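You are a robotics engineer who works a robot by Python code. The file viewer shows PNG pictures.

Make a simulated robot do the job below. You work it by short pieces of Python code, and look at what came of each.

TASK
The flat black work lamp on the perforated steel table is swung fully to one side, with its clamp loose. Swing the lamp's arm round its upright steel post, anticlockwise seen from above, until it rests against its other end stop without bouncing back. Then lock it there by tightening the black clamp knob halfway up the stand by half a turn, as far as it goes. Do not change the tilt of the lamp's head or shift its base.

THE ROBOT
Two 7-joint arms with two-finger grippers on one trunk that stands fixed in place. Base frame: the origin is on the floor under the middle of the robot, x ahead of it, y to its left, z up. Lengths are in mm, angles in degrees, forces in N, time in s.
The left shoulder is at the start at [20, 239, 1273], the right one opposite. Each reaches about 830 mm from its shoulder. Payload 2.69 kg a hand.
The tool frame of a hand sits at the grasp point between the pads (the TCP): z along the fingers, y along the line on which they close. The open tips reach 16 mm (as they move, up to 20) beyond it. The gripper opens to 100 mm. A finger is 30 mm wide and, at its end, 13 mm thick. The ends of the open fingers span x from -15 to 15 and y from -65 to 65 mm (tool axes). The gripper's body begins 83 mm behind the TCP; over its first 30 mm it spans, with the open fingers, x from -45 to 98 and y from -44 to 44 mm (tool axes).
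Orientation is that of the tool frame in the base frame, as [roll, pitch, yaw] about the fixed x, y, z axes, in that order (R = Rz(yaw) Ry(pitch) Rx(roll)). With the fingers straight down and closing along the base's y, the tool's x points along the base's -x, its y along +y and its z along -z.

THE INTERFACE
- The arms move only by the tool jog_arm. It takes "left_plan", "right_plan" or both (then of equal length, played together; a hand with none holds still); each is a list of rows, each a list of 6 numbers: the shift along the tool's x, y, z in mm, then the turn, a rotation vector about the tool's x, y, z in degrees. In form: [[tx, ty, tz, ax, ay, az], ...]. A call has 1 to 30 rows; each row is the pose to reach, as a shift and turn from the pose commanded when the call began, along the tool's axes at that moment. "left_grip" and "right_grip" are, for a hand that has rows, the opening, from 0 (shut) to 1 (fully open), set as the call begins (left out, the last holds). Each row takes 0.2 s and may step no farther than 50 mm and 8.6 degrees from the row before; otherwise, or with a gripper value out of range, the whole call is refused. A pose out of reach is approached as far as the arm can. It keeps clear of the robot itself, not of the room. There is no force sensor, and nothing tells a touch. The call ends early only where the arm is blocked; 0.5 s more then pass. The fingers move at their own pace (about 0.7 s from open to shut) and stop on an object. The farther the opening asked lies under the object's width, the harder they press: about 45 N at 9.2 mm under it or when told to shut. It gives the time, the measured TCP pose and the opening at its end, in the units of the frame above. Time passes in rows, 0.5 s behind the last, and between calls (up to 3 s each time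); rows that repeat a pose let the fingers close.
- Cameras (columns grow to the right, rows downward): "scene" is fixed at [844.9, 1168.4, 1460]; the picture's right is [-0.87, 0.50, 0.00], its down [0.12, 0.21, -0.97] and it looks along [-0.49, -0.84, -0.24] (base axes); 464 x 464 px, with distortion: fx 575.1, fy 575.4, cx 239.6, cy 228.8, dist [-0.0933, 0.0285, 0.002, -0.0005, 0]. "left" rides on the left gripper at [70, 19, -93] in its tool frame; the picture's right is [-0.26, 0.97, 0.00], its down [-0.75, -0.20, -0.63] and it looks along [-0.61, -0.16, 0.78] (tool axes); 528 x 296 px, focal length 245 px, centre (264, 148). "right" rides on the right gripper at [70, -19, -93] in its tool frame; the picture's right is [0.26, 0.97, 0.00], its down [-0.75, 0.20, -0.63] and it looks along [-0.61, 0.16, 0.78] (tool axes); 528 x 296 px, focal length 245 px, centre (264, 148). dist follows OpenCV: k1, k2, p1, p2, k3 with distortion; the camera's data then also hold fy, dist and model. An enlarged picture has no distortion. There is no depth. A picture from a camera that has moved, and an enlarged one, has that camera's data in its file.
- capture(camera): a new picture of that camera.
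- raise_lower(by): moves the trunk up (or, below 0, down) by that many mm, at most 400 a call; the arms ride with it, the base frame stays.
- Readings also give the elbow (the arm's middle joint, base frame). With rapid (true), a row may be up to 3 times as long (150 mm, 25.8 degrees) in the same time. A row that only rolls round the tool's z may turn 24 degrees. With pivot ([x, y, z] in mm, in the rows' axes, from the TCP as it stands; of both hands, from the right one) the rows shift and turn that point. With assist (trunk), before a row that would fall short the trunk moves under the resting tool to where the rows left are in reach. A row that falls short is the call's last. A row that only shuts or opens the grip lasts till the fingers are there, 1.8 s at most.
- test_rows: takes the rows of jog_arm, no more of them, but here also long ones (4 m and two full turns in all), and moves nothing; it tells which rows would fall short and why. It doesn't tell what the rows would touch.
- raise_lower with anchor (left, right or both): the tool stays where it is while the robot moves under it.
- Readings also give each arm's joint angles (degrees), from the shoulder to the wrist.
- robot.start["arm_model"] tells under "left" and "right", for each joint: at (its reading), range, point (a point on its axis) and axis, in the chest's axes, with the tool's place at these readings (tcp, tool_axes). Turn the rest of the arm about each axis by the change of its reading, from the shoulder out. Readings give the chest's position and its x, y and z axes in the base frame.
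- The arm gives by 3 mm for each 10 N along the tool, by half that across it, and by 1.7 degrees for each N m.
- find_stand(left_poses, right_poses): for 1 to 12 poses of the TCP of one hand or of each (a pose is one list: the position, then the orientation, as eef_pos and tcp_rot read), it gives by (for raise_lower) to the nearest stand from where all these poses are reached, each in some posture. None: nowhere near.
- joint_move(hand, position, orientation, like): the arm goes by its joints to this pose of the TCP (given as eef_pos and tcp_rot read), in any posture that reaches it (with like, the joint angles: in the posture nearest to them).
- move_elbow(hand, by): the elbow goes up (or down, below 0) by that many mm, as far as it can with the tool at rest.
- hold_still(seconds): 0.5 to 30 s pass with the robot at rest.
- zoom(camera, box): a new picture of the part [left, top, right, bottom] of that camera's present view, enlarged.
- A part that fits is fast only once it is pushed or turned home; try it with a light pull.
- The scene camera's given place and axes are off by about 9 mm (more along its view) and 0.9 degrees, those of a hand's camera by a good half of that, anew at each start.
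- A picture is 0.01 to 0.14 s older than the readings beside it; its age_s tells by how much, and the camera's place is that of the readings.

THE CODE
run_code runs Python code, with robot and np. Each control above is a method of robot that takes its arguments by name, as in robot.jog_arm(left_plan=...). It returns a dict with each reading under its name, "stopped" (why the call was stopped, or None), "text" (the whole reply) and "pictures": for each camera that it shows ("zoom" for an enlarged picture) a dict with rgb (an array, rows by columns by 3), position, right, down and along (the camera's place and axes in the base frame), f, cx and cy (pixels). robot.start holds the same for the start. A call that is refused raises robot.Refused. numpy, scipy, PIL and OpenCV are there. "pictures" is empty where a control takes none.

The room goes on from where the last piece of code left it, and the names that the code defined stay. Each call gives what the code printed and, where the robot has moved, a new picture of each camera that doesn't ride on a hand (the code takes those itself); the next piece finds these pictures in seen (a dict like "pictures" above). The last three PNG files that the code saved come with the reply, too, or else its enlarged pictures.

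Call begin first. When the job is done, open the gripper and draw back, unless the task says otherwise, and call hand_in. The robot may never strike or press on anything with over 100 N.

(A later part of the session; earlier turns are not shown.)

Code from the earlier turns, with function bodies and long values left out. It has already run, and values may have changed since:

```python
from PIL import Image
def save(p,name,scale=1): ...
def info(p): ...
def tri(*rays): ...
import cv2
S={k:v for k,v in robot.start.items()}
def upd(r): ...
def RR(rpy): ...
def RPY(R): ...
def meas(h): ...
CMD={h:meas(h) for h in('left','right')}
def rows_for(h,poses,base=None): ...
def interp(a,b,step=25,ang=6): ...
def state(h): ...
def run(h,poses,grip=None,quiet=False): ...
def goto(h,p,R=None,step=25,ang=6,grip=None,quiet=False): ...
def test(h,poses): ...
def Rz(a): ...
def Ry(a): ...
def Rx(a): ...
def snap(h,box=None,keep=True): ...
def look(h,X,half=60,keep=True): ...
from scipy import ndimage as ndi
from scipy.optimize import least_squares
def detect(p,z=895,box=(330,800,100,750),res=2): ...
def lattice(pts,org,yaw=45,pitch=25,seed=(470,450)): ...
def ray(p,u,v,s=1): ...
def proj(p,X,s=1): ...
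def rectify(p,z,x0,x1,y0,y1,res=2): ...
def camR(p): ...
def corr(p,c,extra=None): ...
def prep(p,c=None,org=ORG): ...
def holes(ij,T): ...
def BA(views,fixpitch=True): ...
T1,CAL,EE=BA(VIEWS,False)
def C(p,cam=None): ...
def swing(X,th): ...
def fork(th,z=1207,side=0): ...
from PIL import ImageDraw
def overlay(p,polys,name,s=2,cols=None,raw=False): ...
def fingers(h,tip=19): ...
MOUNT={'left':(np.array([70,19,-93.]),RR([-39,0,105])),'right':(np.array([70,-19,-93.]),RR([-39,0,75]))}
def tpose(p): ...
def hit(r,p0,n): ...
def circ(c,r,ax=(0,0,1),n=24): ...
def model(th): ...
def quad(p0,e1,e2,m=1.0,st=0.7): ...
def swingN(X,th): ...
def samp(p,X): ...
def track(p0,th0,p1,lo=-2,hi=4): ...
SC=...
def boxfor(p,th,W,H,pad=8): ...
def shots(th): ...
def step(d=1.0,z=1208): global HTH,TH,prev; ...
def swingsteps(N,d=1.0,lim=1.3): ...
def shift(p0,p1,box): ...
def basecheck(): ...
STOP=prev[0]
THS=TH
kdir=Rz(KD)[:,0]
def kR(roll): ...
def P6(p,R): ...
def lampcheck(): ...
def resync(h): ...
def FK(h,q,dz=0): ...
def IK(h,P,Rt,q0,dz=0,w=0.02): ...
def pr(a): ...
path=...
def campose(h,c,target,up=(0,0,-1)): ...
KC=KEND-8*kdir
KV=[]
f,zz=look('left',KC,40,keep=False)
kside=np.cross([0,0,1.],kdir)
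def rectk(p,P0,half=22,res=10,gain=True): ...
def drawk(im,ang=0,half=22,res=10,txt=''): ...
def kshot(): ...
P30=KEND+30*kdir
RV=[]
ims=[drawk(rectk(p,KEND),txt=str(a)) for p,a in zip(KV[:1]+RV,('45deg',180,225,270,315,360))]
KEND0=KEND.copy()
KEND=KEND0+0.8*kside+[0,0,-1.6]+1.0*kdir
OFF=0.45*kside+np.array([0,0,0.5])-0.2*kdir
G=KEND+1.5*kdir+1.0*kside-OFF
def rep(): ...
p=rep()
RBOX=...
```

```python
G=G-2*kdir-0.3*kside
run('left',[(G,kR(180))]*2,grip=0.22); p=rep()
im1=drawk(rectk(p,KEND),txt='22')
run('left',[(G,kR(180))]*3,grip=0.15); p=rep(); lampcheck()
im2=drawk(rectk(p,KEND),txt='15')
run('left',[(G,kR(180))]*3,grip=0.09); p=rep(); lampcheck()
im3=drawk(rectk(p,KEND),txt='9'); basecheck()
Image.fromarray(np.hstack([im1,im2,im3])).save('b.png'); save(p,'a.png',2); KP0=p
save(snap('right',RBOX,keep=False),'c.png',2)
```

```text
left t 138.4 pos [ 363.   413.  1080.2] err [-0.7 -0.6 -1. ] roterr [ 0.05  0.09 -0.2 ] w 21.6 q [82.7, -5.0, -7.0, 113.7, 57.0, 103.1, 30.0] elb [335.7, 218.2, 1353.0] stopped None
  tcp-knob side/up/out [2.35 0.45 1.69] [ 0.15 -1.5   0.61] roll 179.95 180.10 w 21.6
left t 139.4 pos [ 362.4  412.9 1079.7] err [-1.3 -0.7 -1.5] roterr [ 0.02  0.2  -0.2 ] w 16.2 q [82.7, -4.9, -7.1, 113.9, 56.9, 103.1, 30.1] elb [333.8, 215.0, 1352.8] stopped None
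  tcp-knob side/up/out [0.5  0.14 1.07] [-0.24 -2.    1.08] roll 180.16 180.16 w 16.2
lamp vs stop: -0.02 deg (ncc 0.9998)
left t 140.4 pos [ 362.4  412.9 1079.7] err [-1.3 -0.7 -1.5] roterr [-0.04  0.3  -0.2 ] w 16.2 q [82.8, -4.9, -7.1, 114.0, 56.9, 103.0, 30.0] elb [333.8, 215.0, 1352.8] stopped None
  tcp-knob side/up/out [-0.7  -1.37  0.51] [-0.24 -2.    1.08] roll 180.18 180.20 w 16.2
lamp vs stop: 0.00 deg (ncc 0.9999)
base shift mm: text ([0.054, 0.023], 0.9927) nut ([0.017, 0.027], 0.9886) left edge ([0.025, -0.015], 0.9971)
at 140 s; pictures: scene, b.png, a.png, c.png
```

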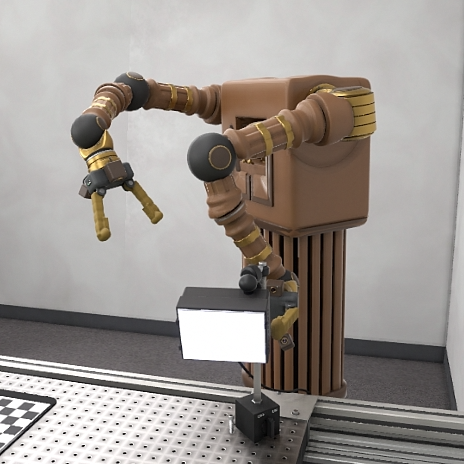

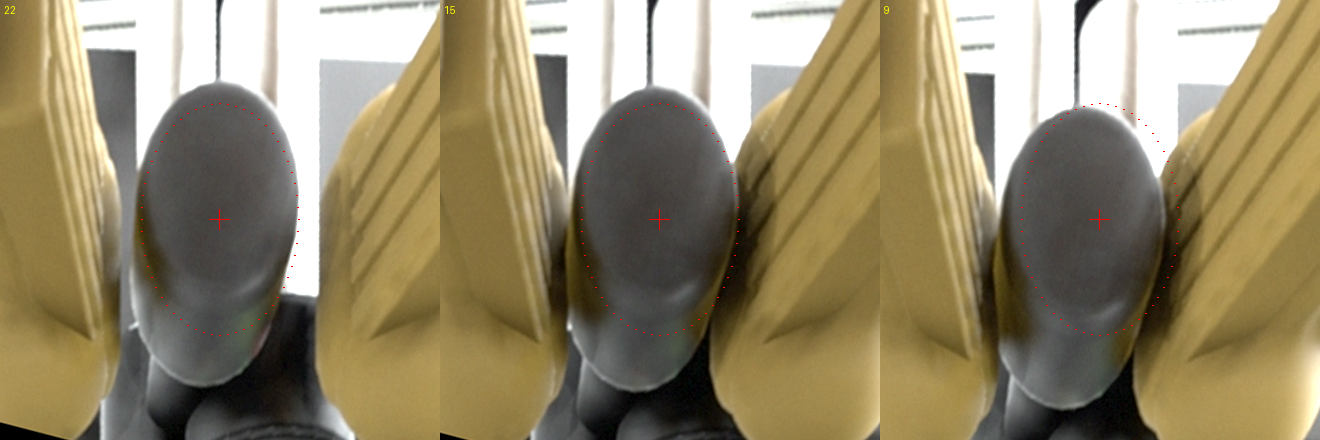

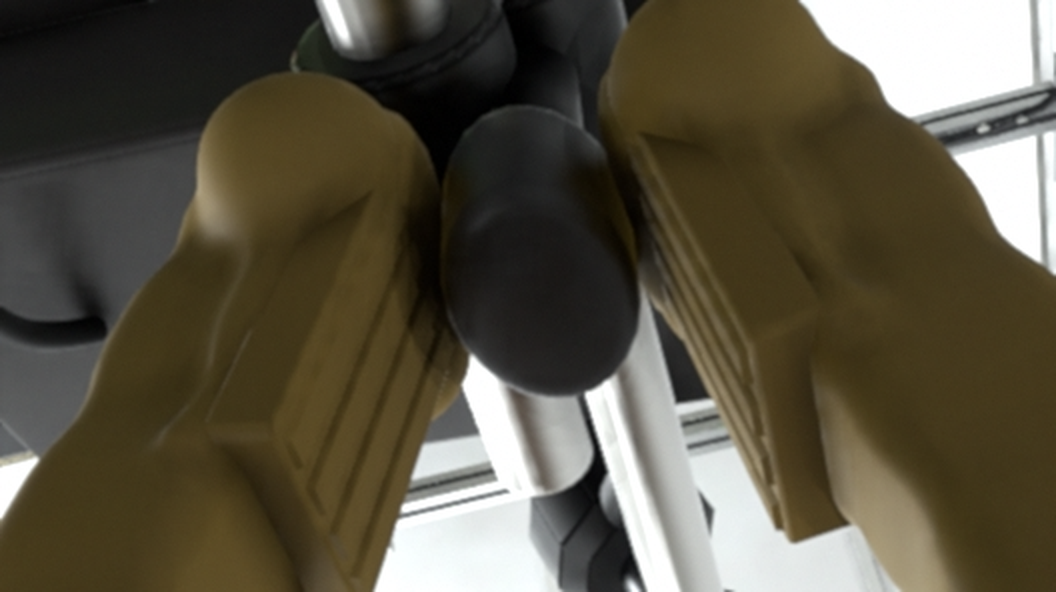

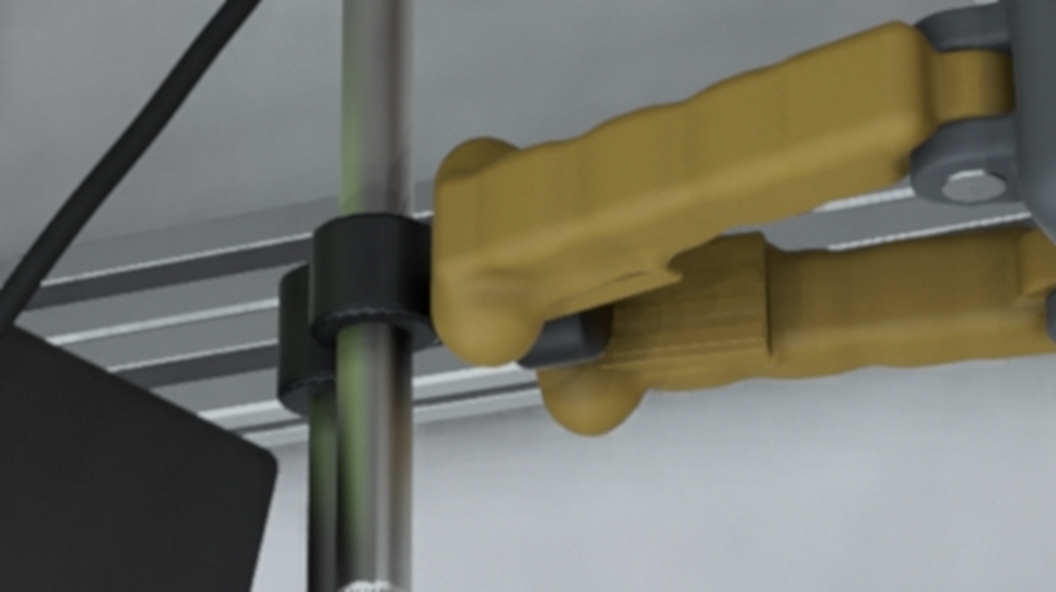

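```python
ROLL=180; KI=[]
KBOX=[264-60,140-40,264+60,140+40]
def turn(d,ang=4):
    global ROLL
    ROLL+=d
    ok=run('left',interp(CMD['left'],(G,kR(ROLL)),25,ang),quiet=True)
    print('turn',ROLL-180,end=''); p=rep(); KI.append((ROLL,p)); dl=lampcheck()
    return ok and abs(dl)<0.7 and S['left_width']<17.3
def sheet(items,name='b.png'):
    ims=[drawk(rectk(p,KEND),a-180,txt=str(a-180)) for a,p in items]
    while len(ims)%3: ims.append(np.zeros_like(ims[0]))
    Image.fromarray(np.vstack([np.hstack(ims[i:i+3]) for i in range(0,len(ims),3)])).save(name)
for d in(10,15,15,20,20,20):
    if not turn(d): print('HALT'); break
sheet(KI[-6:]); basecheck(); save(snap('right',RBOX,keep=False),'c.png',2)
```

```text
turn 10  tcp-knob side/up/out [ 0.3  -2.04  0.43] [-0.52 -2.    1.06] roll 189.62 189.70 w 16.2
lamp vs stop: -0.01 deg (ncc 0.9999)
turn 25  tcp-knob side/up/out [-0.41 -1.28 -0.19] [-0.81 -1.8   1.03] roll 204.94 204.90 w 16.2
lamp vs stop: -0.01 deg (ncc 0.9997)
turn 40  tcp-knob side/up/out [-1.25  0.15  0.75] [-1.85 -0.8   0.74] roll 219.91 220.00 w 16.2
lamp vs stop: -0.02 deg (ncc 0.9996)
turn 60  tcp-knob side/up/out [-1.2   0.14 -1.18] [-2.13 -0.5   0.72] roll 239.91 239.90 w 16.2
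lamp vs stop: -0.03 deg (ncc 0.9994)
turn 80  tcp-knob side/up/out [-2.35  1.14  0.53] [-3.33 -0.8   1.61] roll 259.86 259.90 w 16.2
lamp vs stop: -0.04 deg (ncc 0.9992)
turn 100  tcp-knob side/up/out [-2.94  0.17 -0.9 ] [-3.32 -0.4   1.47] roll 280.03 280.10 w 16.2
lamp vs stop: -0.05 deg (ncc 0.9990)
base shift mm: text ([0.024, 0.018], 0.9948) nut ([-0.032, 0.024], 0.9898) left edge ([0.012, -0.01], 0.9968)
at 149 s; pictures: scene, b.png, c.png
```

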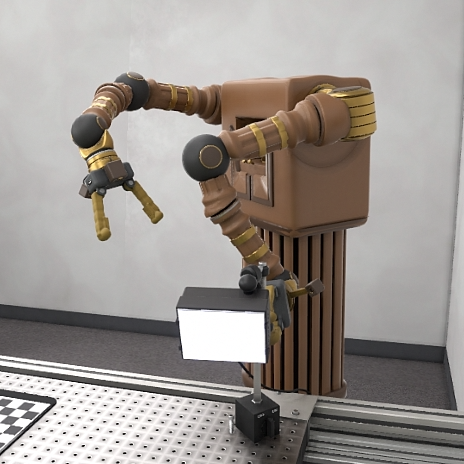

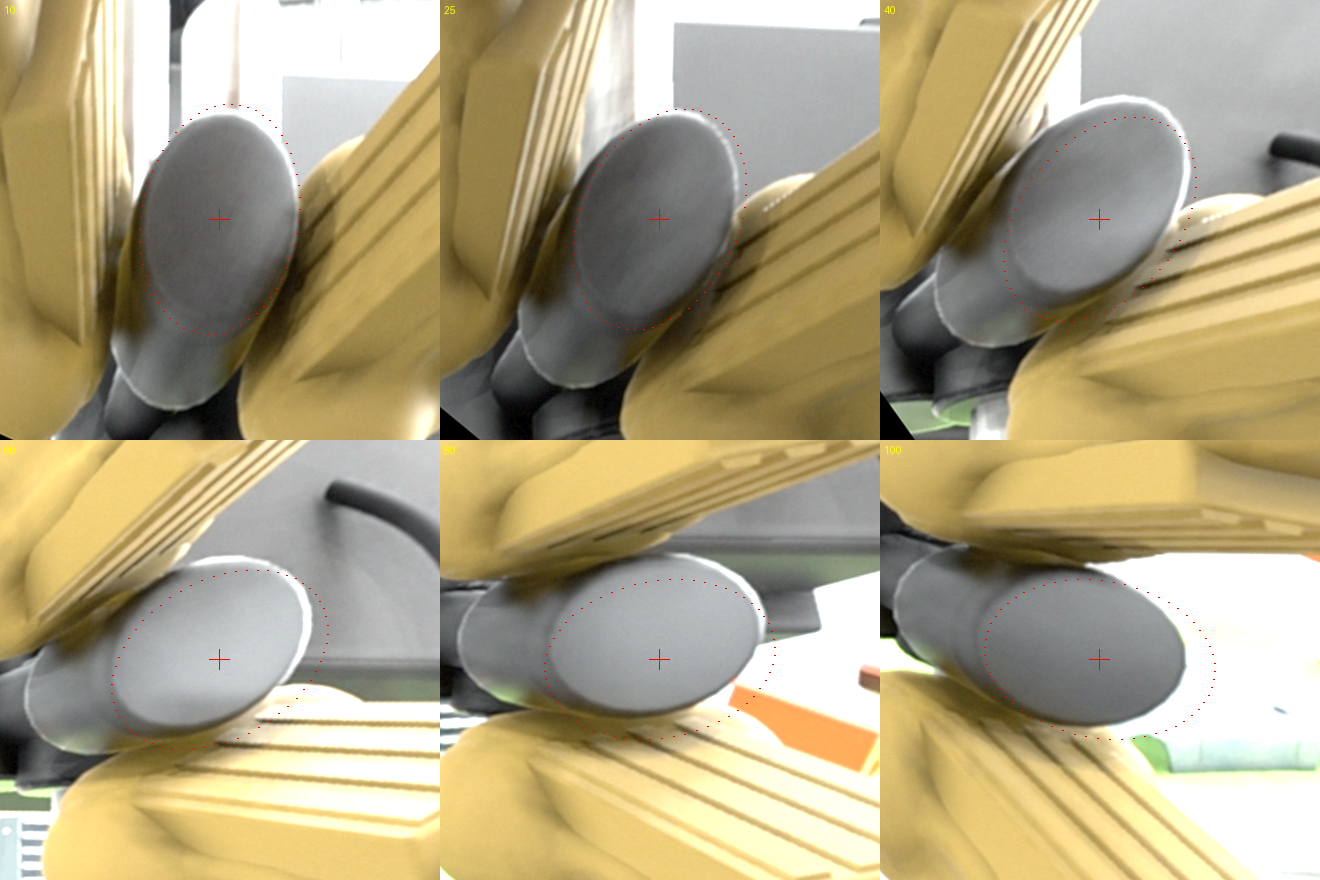

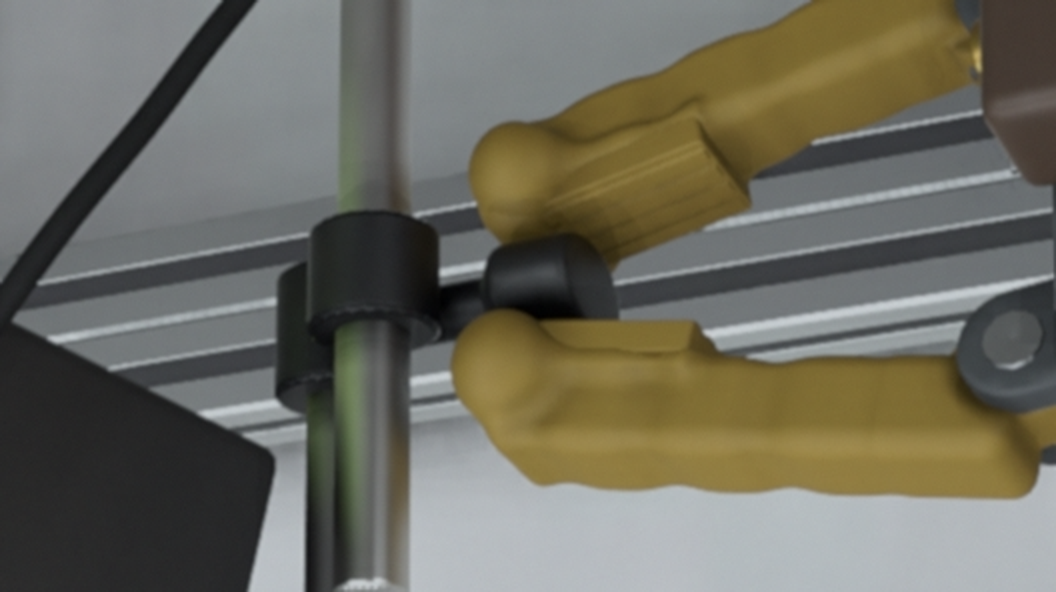

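```python
G0=G.copy()
def orbit(r):
    s=np.interp(r,[100,120,150,180],[-0.8,-0.8,-0.2,0.6]); u=np.interp(r,[100,120,150,180],[0,0.7,1.5,2.0])
    return KEND+(G0-KEND)@kdir*kdir+s*kside+np.array([0,0,u])
def turn2(d):
    global G
    G=orbit(ROLL+d-180); return turn(d)
for d in(15,15,12,10,10,8):
    if not turn2(d): print('HALT'); break
sheet(KI[-6:]); basecheck(); save(snap('right',RBOX,keep=False),'c.png',2)
```

```text
turn 115  tcp-knob side/up/out [-0.97  1.13 -0.36] [-2.16  0.9   0.22] roll 294.89 295.00 w 16.2
lamp vs stop: -0.05 deg (ncc 0.9989)
turn 130  tcp-knob side/up/out [-0.46  1.95 -0.1 ] [-2.02  1.2   0.23] roll 309.73 309.80 w 16.2
lamp vs stop: -0.05 deg (ncc 0.9989)
turn 142  tcp-knob side/up/out [-1.65  0.7   1.28] [-1.94  1.3   0.16] roll 322.04 322.20 w 16.2
lamp vs stop: -0.05 deg (ncc 0.9988)
turn 152  tcp-knob side/up/out [-0.74  1.87 -0.22] [-1.66  1.4   0.19] roll 331.82 331.80 w 16.2
lamp vs stop: -0.05 deg (ncc 0.9988)
turn 162  tcp-knob side/up/out [-1.34  1.37  0.39] [-0.67  1.4   1.04] roll 342.10 342.10 w 16.2
lamp vs stop: -0.04 deg (ncc 0.9987)
turn 170  tcp-knob side/up/out [-1.02  1.18 -0.64] [-0.45  1.5   0.99] roll 349.90 349.90 w 16.2
lamp vs stop: -0.04 deg (ncc 0.9987)
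base shift mm: text ([0.032, 0.026], 0.9915) nut ([-0.032, 0.028], 0.9909) left edge ([0.012, -0.016], 0.9967)
at 156 s; pictures: scene, b.png, c.png
```

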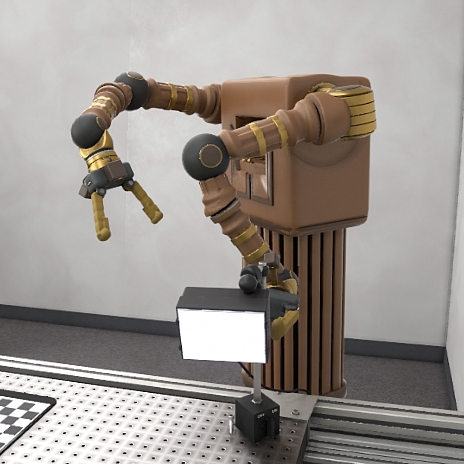

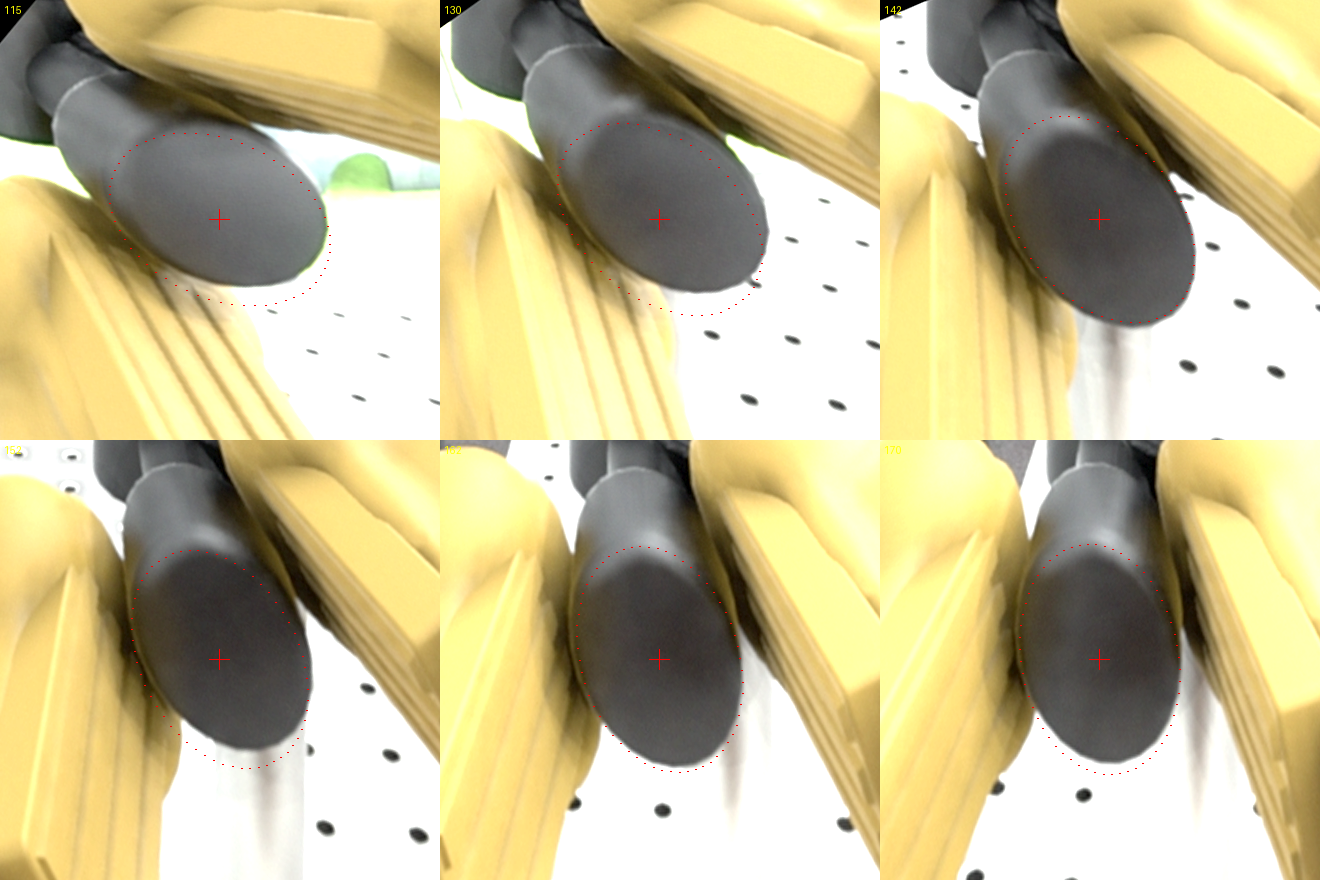

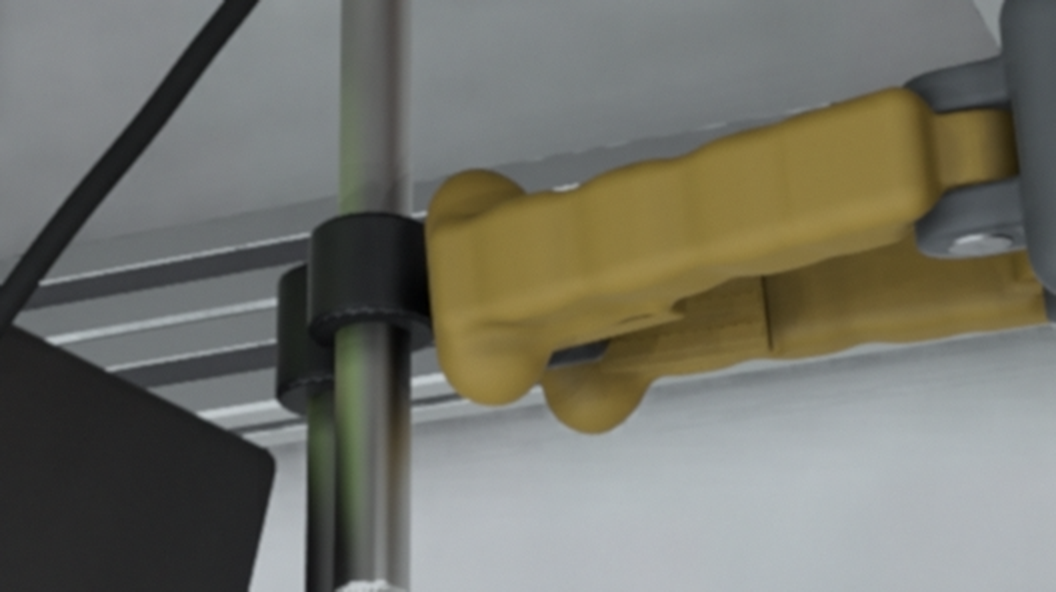

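```python
KBOX=[215,108,335,188]
FB=[(ROLL,snap('left',KBOX,keep=False))]
def creep(d):
    ok=turn2(d); FB.append((ROLL,snap('left',KBOX,keep=False)))
    M=kR(ROLL).T@meas('left')[1]; lag=-np.degrees(np.arctan2(M[1,0],M[0,0]))
    print('   lag %.2f q7 %.1f'%(lag,S['left_joint angles'][6])); return ok and lag<0.6 and S['left_width']<16.6
for d in(3,3,2,2,2,2):
    if not creep(d): print('HALT'); break
def fb(items):
    ims=[]
    for a,p in items:
        im=Image.fromarray((255*np.clip(p['rgb'][:,110:420]/130.,0,1)**0.8).astype(np.uint8)).resize((465,444),Image.LANCZOS); ImageDraw.Draw(im).text((4,4),str(a-180),fill='red'); ims.append(np.array(im))
    while len(ims)%3: ims.append(np.zeros_like(ims[0]))
    Image.fromarray(np.vstack([np.hstack(ims[i:i+3]) for i in range(0,len(ims),3)])).save('a.png')
fb(FB[-6:]); sheet(KI[-3:]); basecheck()
```

```text
turn 173  tcp-knob side/up/out [-0.21  3.22 -0.92] [-0.37  1.4   0.93] roll 352.73 352.80 w 16.2
lamp vs stop: -0.04 deg (ncc 0.9986)
   lag 0.20 q7 -138.3
turn 176  tcp-knob side/up/out [-0.37  0.78 -0.22] [-0.31  1.5   1.  ] roll 355.74 355.90 w 16.2
lamp vs stop: -0.04 deg (ncc 0.9986)
   lag 0.10 q7 -141.1
turn 178  tcp-knob side/up/out [0.12 1.86 0.26] [-0.23  1.5   0.94] roll 357.95 357.90 w 16.2
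lamp vs stop: -0.04 deg (ncc 0.9985)
   lag 0.10 q7 -143.1
turn 180  tcp-knob side/up/out [ 0.67  2.03 -1.66] [-0.23  1.5   0.94] roll 359.92 359.96 w 16.2
lamp vs stop: -0.05 deg (ncc 0.9984)
   lag 0.04 q7 -144.9
turn 182  tcp-knob side/up/out [0.09 1.89 0.01] [-0.17  1.4   1.01] roll 361.75 361.79 w 16.2
lamp vs stop: -0.05 deg (ncc 0.9984)
   lag 0.21 q7 -146.6
turn 184  tcp-knob side/up/out [-0.01  0.67  0.36] [-0.09  1.3   0.95] roll 363.52 363.60 w 16.2
lamp vs stop: -0.05 deg (ncc 0.9983)
   lag 0.40 q7 -148.2
base shift mm: text ([0.022, 0.016], 0.9947) nut ([-0.032, 0.021], 0.9895) left edge ([0.002, -0.012], 0.9969)
at 159 s; pictures: scene, a.png, b.png
```

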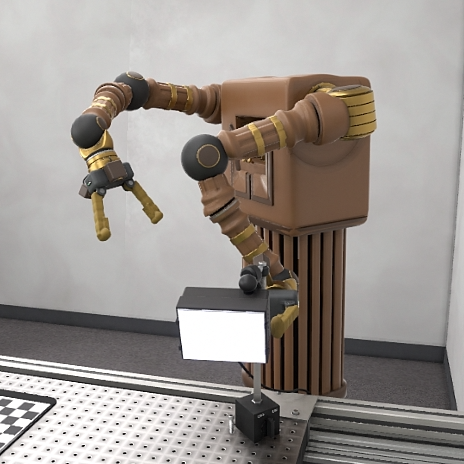

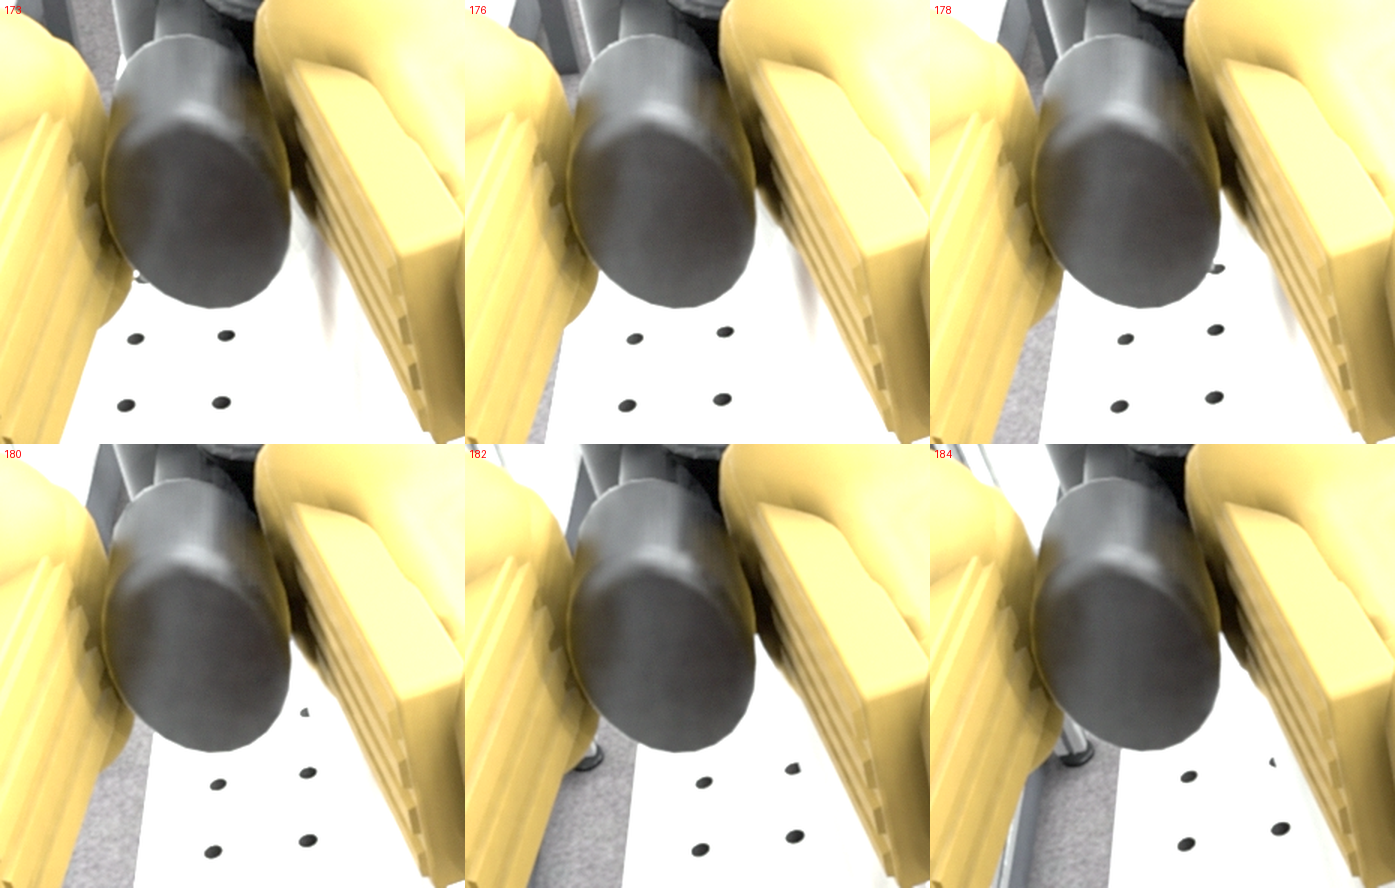

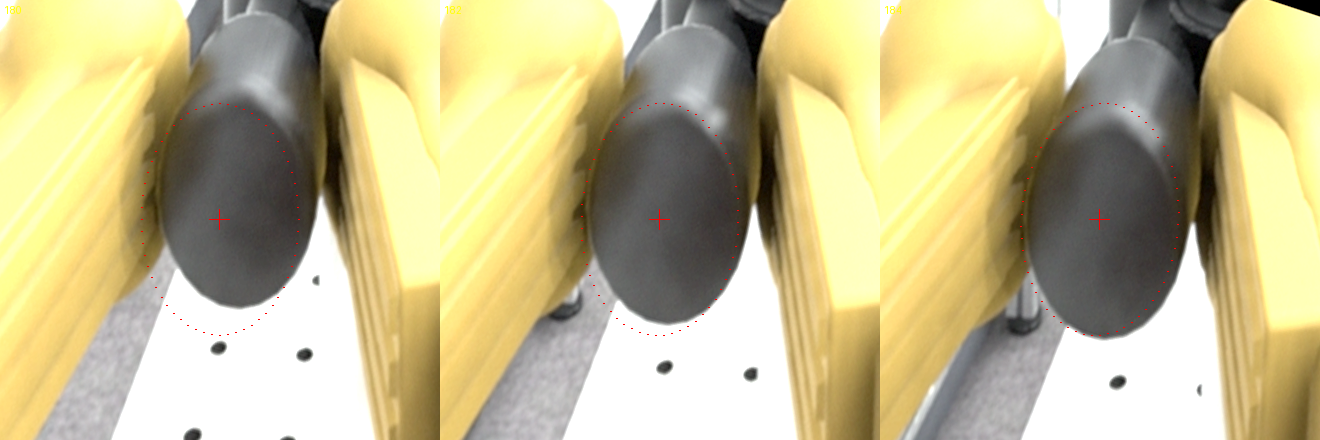

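```python
def toolrect(p,half=16,res=15):
    t,M=MOUNT['left']; q=dict(p); q['position']=t; q['right'],q['down'],q['along']=M.T; q=corr(q,CAL['left'])
    a=np.arange(-half,half,1/res); U,V=np.meshgrid(a,a)
    X=np.stack([-V,U,np.full_like(U,1.0)],-1); uv=proj(q,X).astype(np.float32)
    return cv2.remap(p['rgb'].astype(np.uint8),uv[...,0],uv[...,1],cv2.INTER_CUBIC)
def tipx(p):
    g=ndi.gaussian_filter(toolrect(p).astype(float)[...,2],1.5)
    out=[]
    for r in(350,370,385):
        row=g[r]; c=240
        l=c-np.argmax(row[c::-1]>150); rr=c+np.argmax(row[c:]>150); out.append(round((l+rr)/2/15-16,2))
    return out
for d in(2,2):
    ok=creep(d)
    if S['left_width']>16.8: break
for a,p in FB: print(a-180,tipx(p))
Image.fromarray(np.hstack([(255*np.clip(toolrect(FB[i][1])/130.,0,1)**0.8).astype(np.uint8) for i in(3,-3,-1)])).save('a.png'); sheet(KI[-3:]); bb=basecheck()
```

```text
turn 186  tcp-knob side/up/out [0.29 0.79 0.25] [-0.09  1.    0.95] roll 365.41 365.40 w 16.2
lamp vs stop: -0.05 deg (ncc 0.9983)
   lag 0.60 q7 -150.0
turn 188  tcp-knob side/up/out [-0.08  1.    0.53] [-0.17  1.    1.01] roll 367.50 367.50 w 16.2
lamp vs stop: -0.05 deg (ncc 0.9982)
   lag 0.50 q7 -151.7
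170 [np.float64(-3.3), np.float64(-2.97), np.float64(-2.7)]
173 [np.float64(0.0), np.float64(-3.0), np.float64(-2.73)]
176 [np.float64(-3.3), np.float64(0.67), np.float64(0.67)]
178 [np.float64(0.7), np.float64(0.63), np.float64(1.27)]
180 [np.float64(3.97), np.float64(3.67), np.float64(0.77)]
182 [np.float64(4.0), np.float64(3.63), np.float64(3.4)]
184 [np.float64(4.0), np.float64(3.7), np.float64(3.5)]
186 [np.float64(3.97), np.float64(3.9), np.float64(3.63)]
188 [np.float64(4.03), np.float64(4.37), np.float64(0.27)]
base shift mm: text ([0.021, 0.018], 0.9919) nut ([-0.036, 0.031], 0.9911) left edge ([0.017, -0.014], 0.9965)
at 160 s; pictures: scene, a.png, b.png
```

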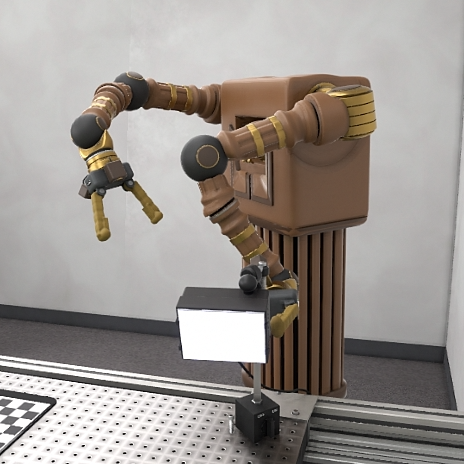

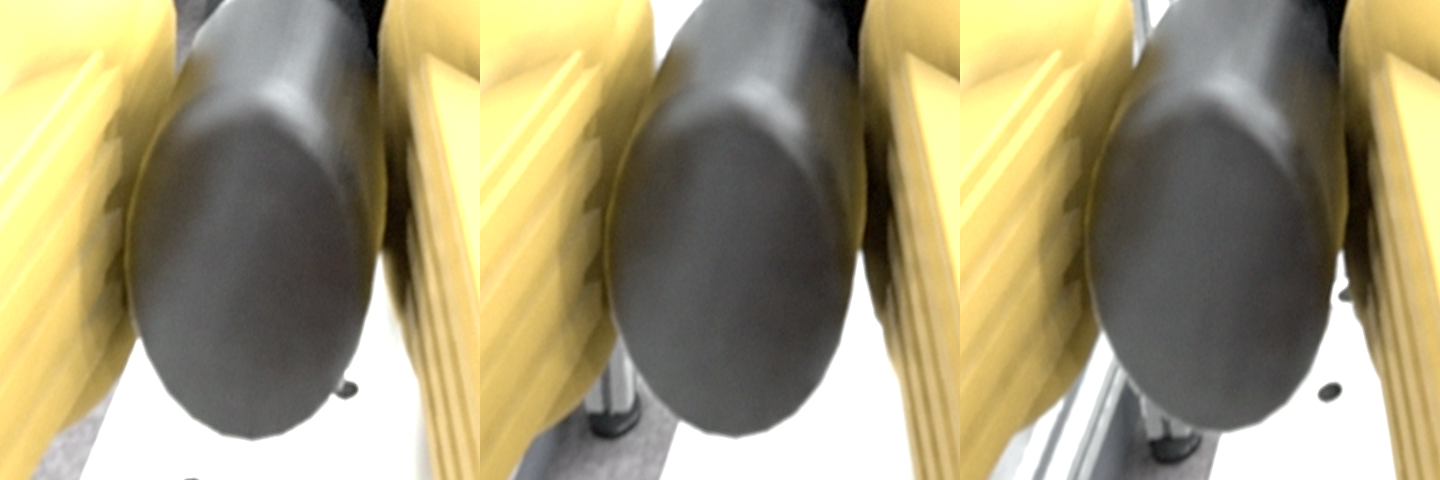

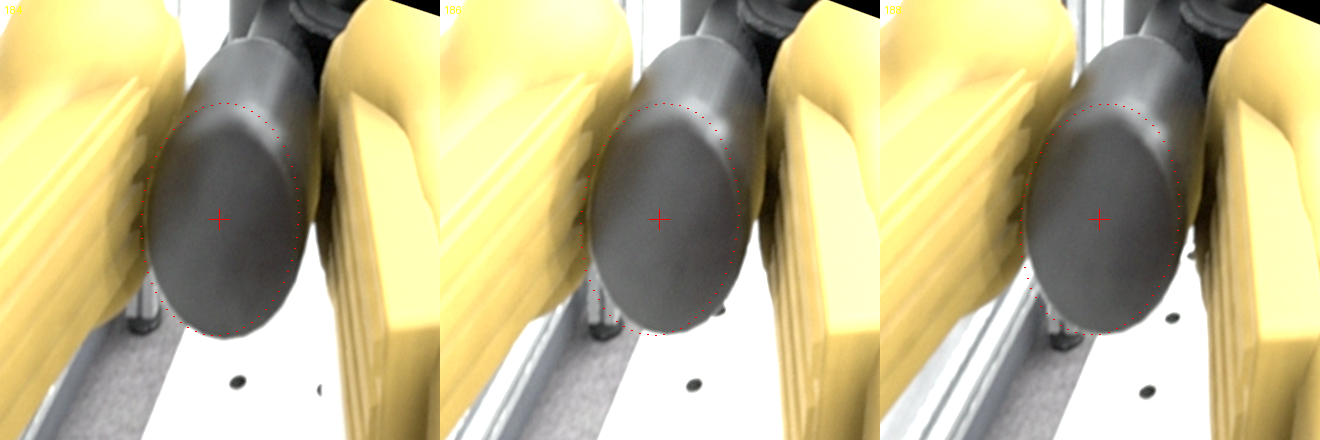

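```python
creep(2)
ims=[]
for i in(3,-4,-3,-2,-1):
    im=Image.fromarray((255*np.clip(toolrect(FB[i][1],res=30)/130.,0,1)**0.8).astype(np.uint8)[640:920,240:780]); d=ImageDraw.Draw(im); d.text((4,4),str(FB[i][0]-180),fill='red')
    for x in range(0,540,30): d.line([x,260,x,280],fill='red')
    ims.append(np.array(im))
Image.fromarray(np.vstack(ims)).save('a.png')
# contour fit of the knob's lower end in the tool frame
def contour(p):
    g=ndi.gaussian_filter(toolrect(p,res=30).astype(float).mean(2),2); pts=[]
    for a in np.radians(np.arange(-25,56,2)):
        r=np.arange(200,450.); x=505+r*np.sin(a); y=505+r*np.cos(a); v=ndi.map_coordinates(g,[y,x],order=1)
        k=np.argmax(v>v[:30].mean()+45); dv=np.gradient(v); k=k-8+np.argmax(dv[k-8:k+15]); pts.append((x[k]/30-16,y[k]/30-16))
    return np.array(pts)
for a,p in FB:
    P=contour(p)
    def fe(x):
        q=(P-x[:2])@Rz(x[2])[:2,:2]; return np.r_[(np.hypot(q[:,0]/8.0,q[:,1]/11.8)-1)*10,(x[0]-0.7)*20]
    s=least_squares(fe,[.7,1,0],loss='soft_l1',f_scale=0.05); print(a-180,np.round(s.x,2))
```

```text
turn 190  tcp-knob side/up/out [ 1.29  2.63 -0.07] [-0.09  1.2   0.95] roll 369.14 369.30 w 16.5
lamp vs stop: -0.05 deg (ncc 0.9982)
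   lag 0.70 q7 -153.3
170 [ 0.7   1.56 -0.28]
173 [ 0.7   1.56 -0.29]
176 [ 0.7   1.57 -0.35]
178 [ 0.7   1.57 -0.32]
180 [ 0.7   1.57 -0.35]
182 [ 0.7   1.57 -0.47]
Traceback (most recent call last):
  File "code40", line 17, in <module>
    P=contour(p)
  File "code40", line 14, in contour
    k=np.argmax(v>v[:30].mean()+45); dv=np.gradient(v); k=k-8+np.argmax(dv[k-8:k+15]); pts.append((x[k]/30-16,y[k]/30-16))
                                                              ~~~~~~~~~^^^^^^^^^^^^^^
ValueError: attempt to get argmax of an empty sequence
at 161 s; pictures: scene, a.png
```

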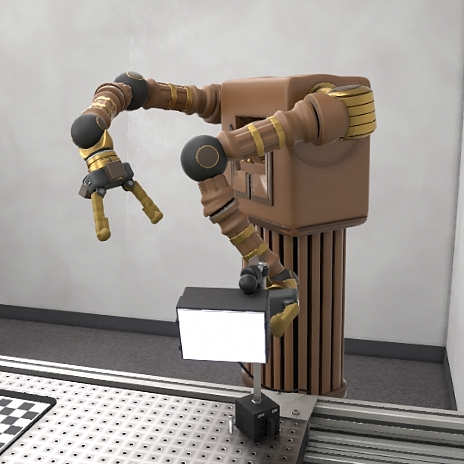

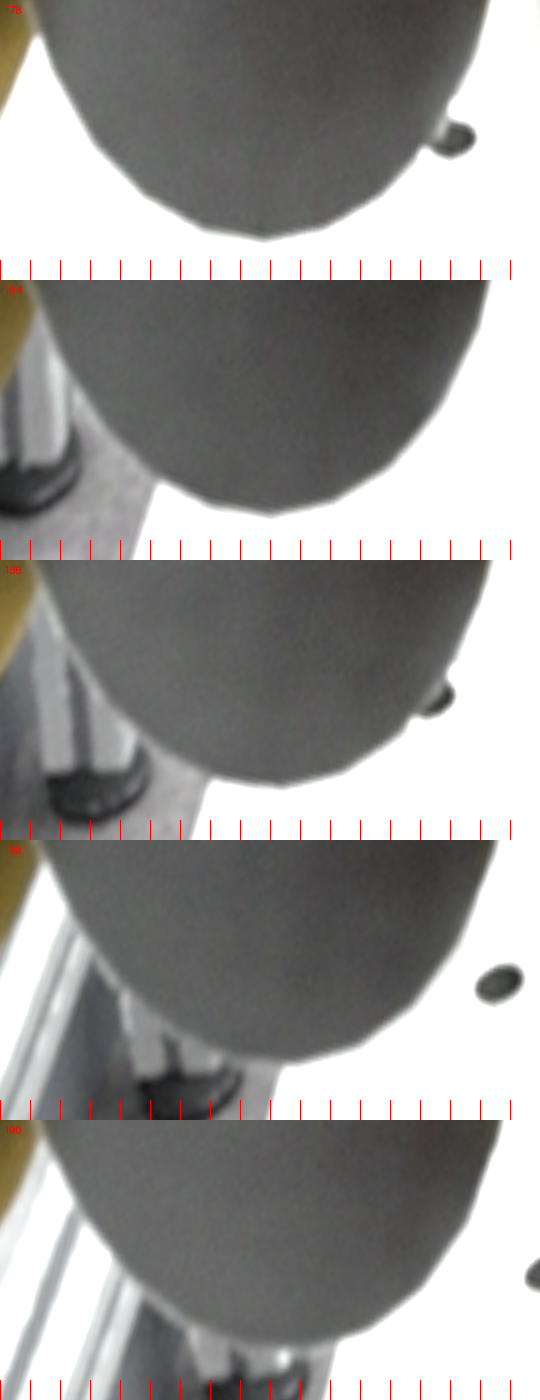

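```python
run('left',[CMD['left']]*3,grip=0.36); lampcheck()
goto('left',G+12*kdir,step=3)
goto('left',P30,kR(360),step=6,ang=3)
upd(robot.hold_still(seconds=1))
p=rep(); lampcheck(); bb=basecheck()
Image.fromarray(np.hstack([drawk(rectk(RV[-1],KEND),txt='before'),drawk(rectk(p,KEND),txt='after')])).resize((1320,660),Image.LANCZOS).save('a.png')
save(snap('right',RBOX,keep=False),'c.png',2)
```

```text
left t 162.1 pos [ 360.6  413.4 1082. ] err [-3.3 -0.  -1.7] roterr [-0.21 -0.09  0.21] w 36.4 q [80.8, -15.4, -15.2, 113.9, 64.5, 92.8, -154.1] elb [324.2, 160.8, 1346.2] stopped None
lamp vs stop: -0.05 deg (ncc 0.9981)
left t 163.3 pos [ 356.2  404.  1082.4] err [ 0.1 -0.3 -1.3] roterr [-0.17  0.01  0.21] w 36.4 q [81.7, -13.0, -11.3, 115.2, 63.6, 97.2, -155.2] elb [328.7, 171.4, 1348.5] stopped None
left t 164.6 pos [ 342.4  391.8 1081.2] err [-1.4 -0.2 -2.1] roterr [ 0.21  0.22 -0.2 ] w 36.4 q [80.8, -12.8, -8.7, 116.3, 64.8, 100.7, -144.9] elb [325.5, 172.2, 1342.6] stopped None
  tcp-knob side/up/out [ 0.06  1.05 29.13] [-1.81 -0.2  30.04] roll 360.24 360.29 w 36.4
lamp vs stop: -0.05 deg (ncc 0.9981)
base shift mm: text ([0.024, 0.019], 0.9927) nut ([-0.037, 0.038], 0.9902) left edge ([0.012, -0.015], 0.9964)
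at 166 s; pictures: scene, a.png, c.png
```

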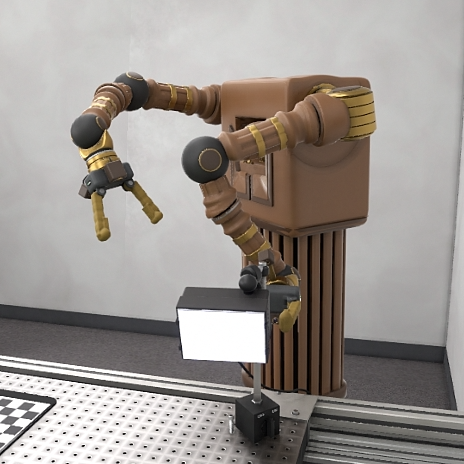

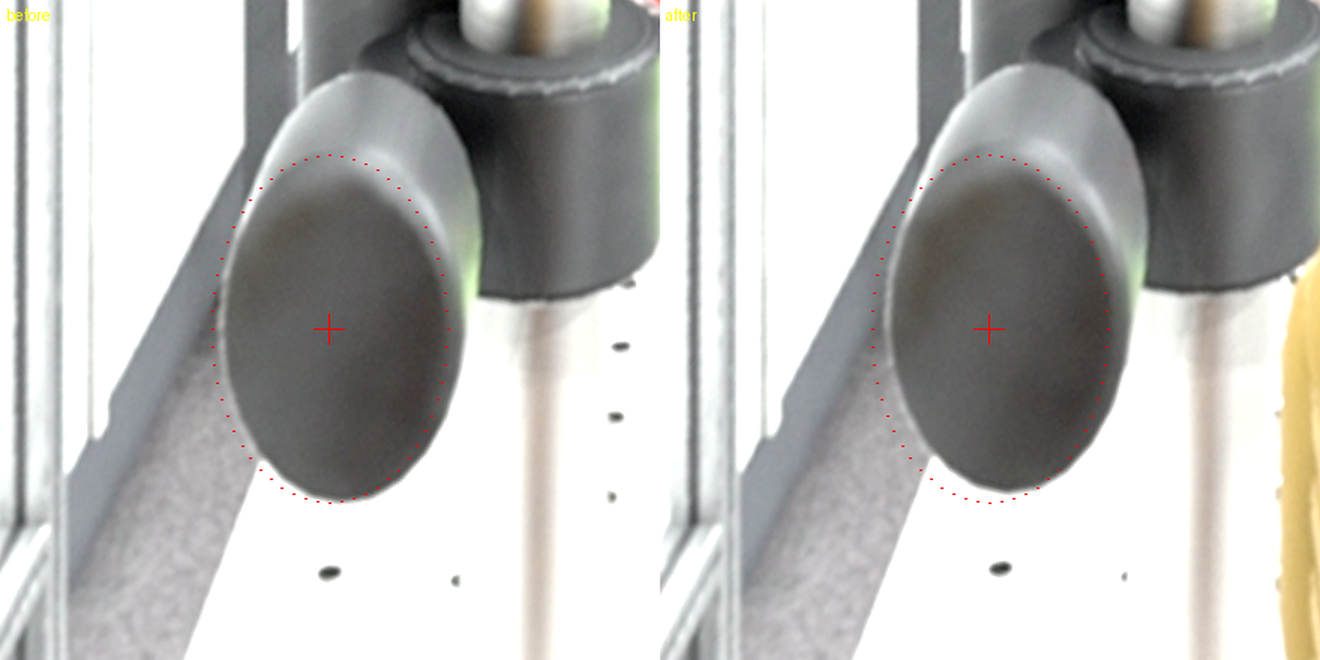

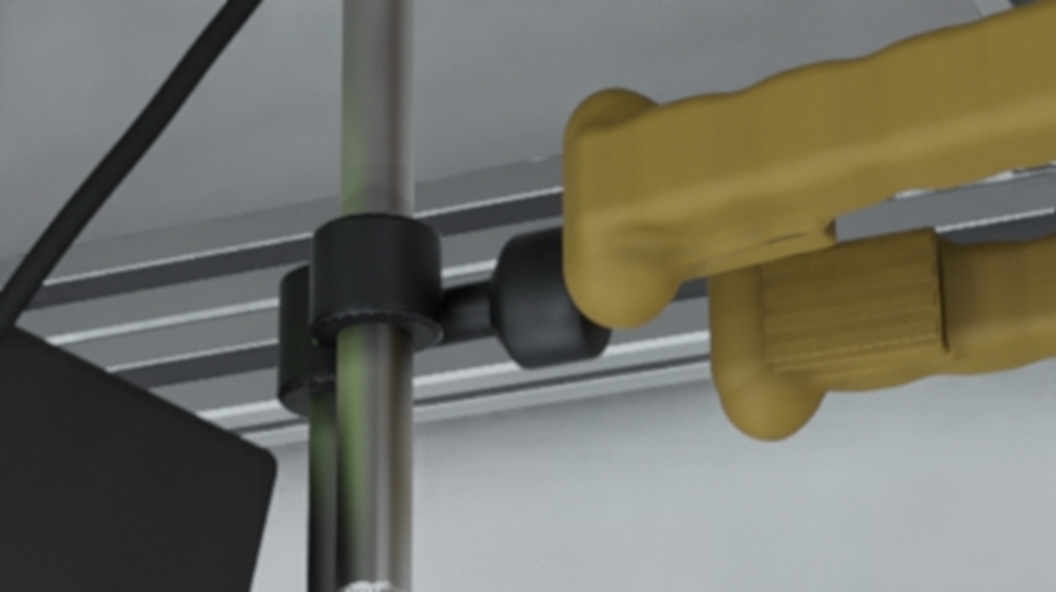

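```python
test('left',[(KEND+80*kdir,kR(360)),(np.array([290,310,1083.]),kR(360))])
goto('left',KEND+80*kdir,kR(360),step=10)
goto('left',np.array([290,310,1083.]),kR(360),step=10,grip=1.0)
upd(robot.hold_still(seconds=4))
lampcheck(); bb=basecheck()
cur=snap('scene',boxfor(SC,79.68,464,464),keep=False)
print(STOP['f'],STOP['cx'],STOP['cy'],cur['f'],cur['cx'],cur['cy'])
g0=STOP['rgb'].astype(float).mean(2); g1=cur['rgb'].astype(float).mean(2)
for nm,b in(('TL',(25,150,90,240)),('BL',(35,320,100,390)),('TR',(370,170,420,250)),('BR',(370,340,425,400)),('ball',(290,30,375,115))):
    try: print(nm,shift(STOP,cur,b))
    except Exception as e: print(nm,'n/a')
Image.fromarray(np.hstack([STOP['rgb'],cur['rgb'],np.repeat(np.clip(128+2*(g1-g0),0,255)[...,None],3,2)]).astype(np.uint8)).save('a.png')
overlay(cur,model(THS),'b.png',cols=['red'])
overlay(snap('right',[130,30,400,230],keep=False),model(80),'c.png',2,cols=['red'])
```

```text
every row is in reach
left t 167.3 pos [ 308.8  351.4 1082.2] err [-2.5 -1.3  0.5] roterr [ 0.24  0.18 -0.2 ] w 36.4 q [78.5, -16.6, -3.4, 118.7, 71.7, 105.4, -142.1] elb [316.4, 149.5, 1333.9] stopped None
left t 168.7 pos [ 290.3  310.2 1082.9] err [ 0.3  0.2 -0.1] roterr [ 0.  0. -0.] w 99.6 q [77.6, -20.7, 2.4, 118.5, 78.3, 108.6, -142.1] elb [308.7, 122.2, 1332.6] stopped None
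lamp vs stop: -0.05 deg (ncc 0.9981)
base shift mm: text ([0.021, 0.013], 0.995) nut ([-0.033, 0.02], 0.9897) left edge ([0.008, -0.004], 0.9964)
2371.5 299.2 -159.7 2371.5 299.2 -159.7
TL ([-0.089, -0.039], 0.9997)
BL ([-0.114, 0.113], 0.9997)
TR ([-0.071, -0.092], 0.9995)
BR ([-0.051, 0.083], 0.9997)
ball ([-0.21, -0.147], 0.8122)
at 173 s; pictures: scene, a.png, b.png, c.png
```

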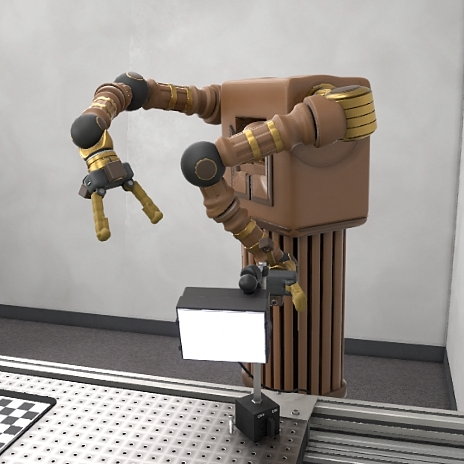

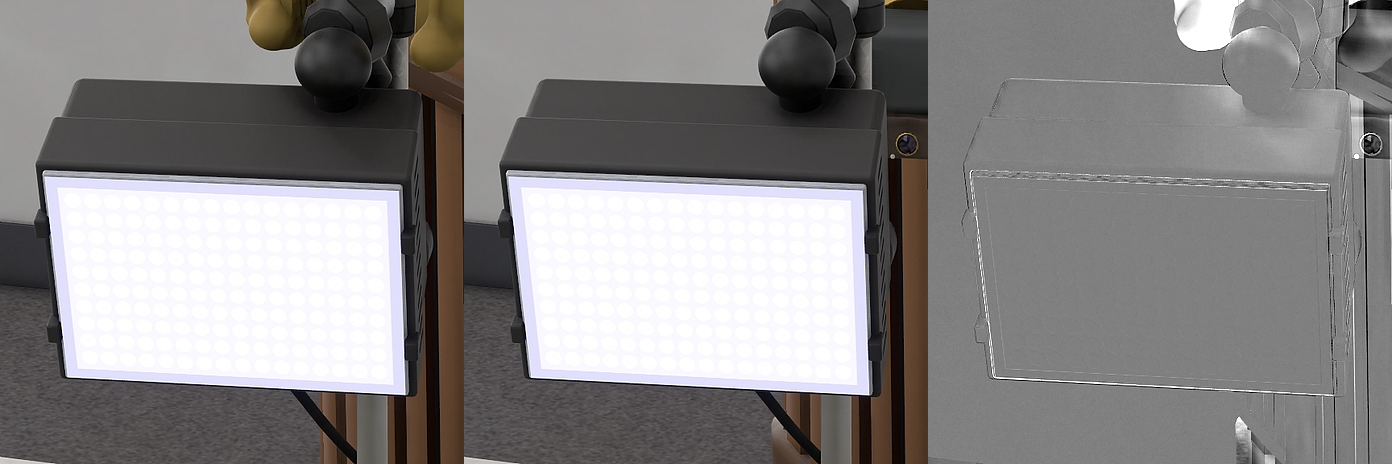

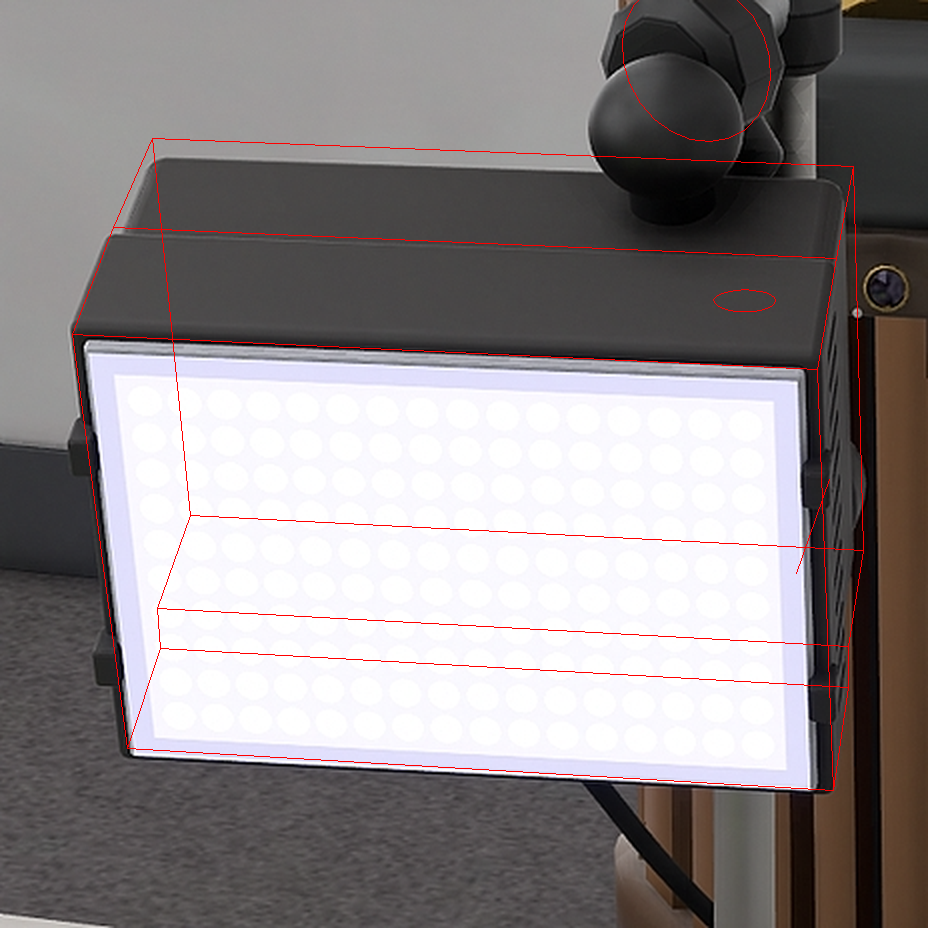

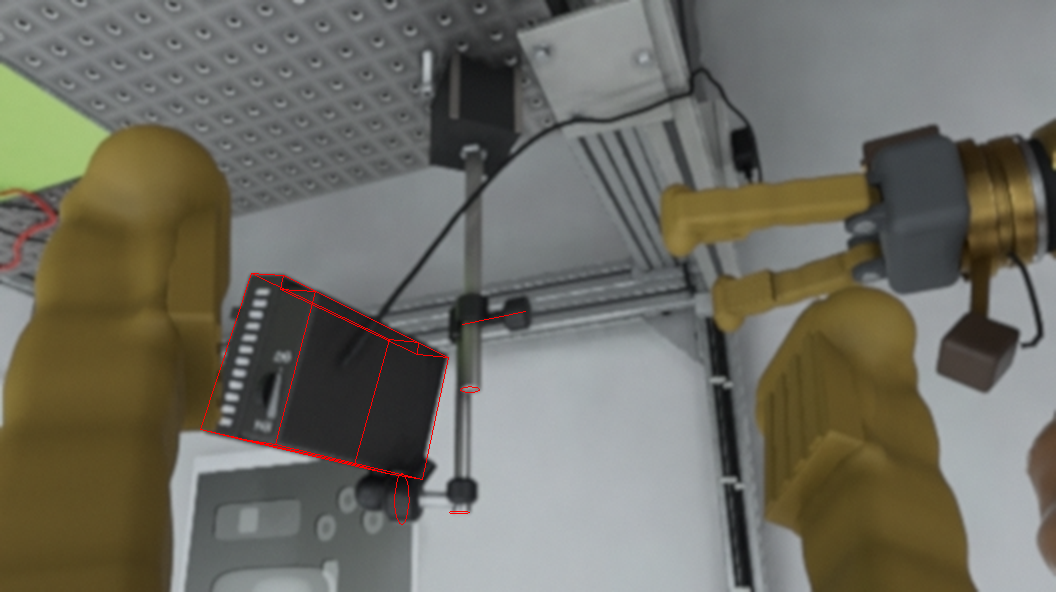

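Request:
hand_in()

```text
Handed in.
```

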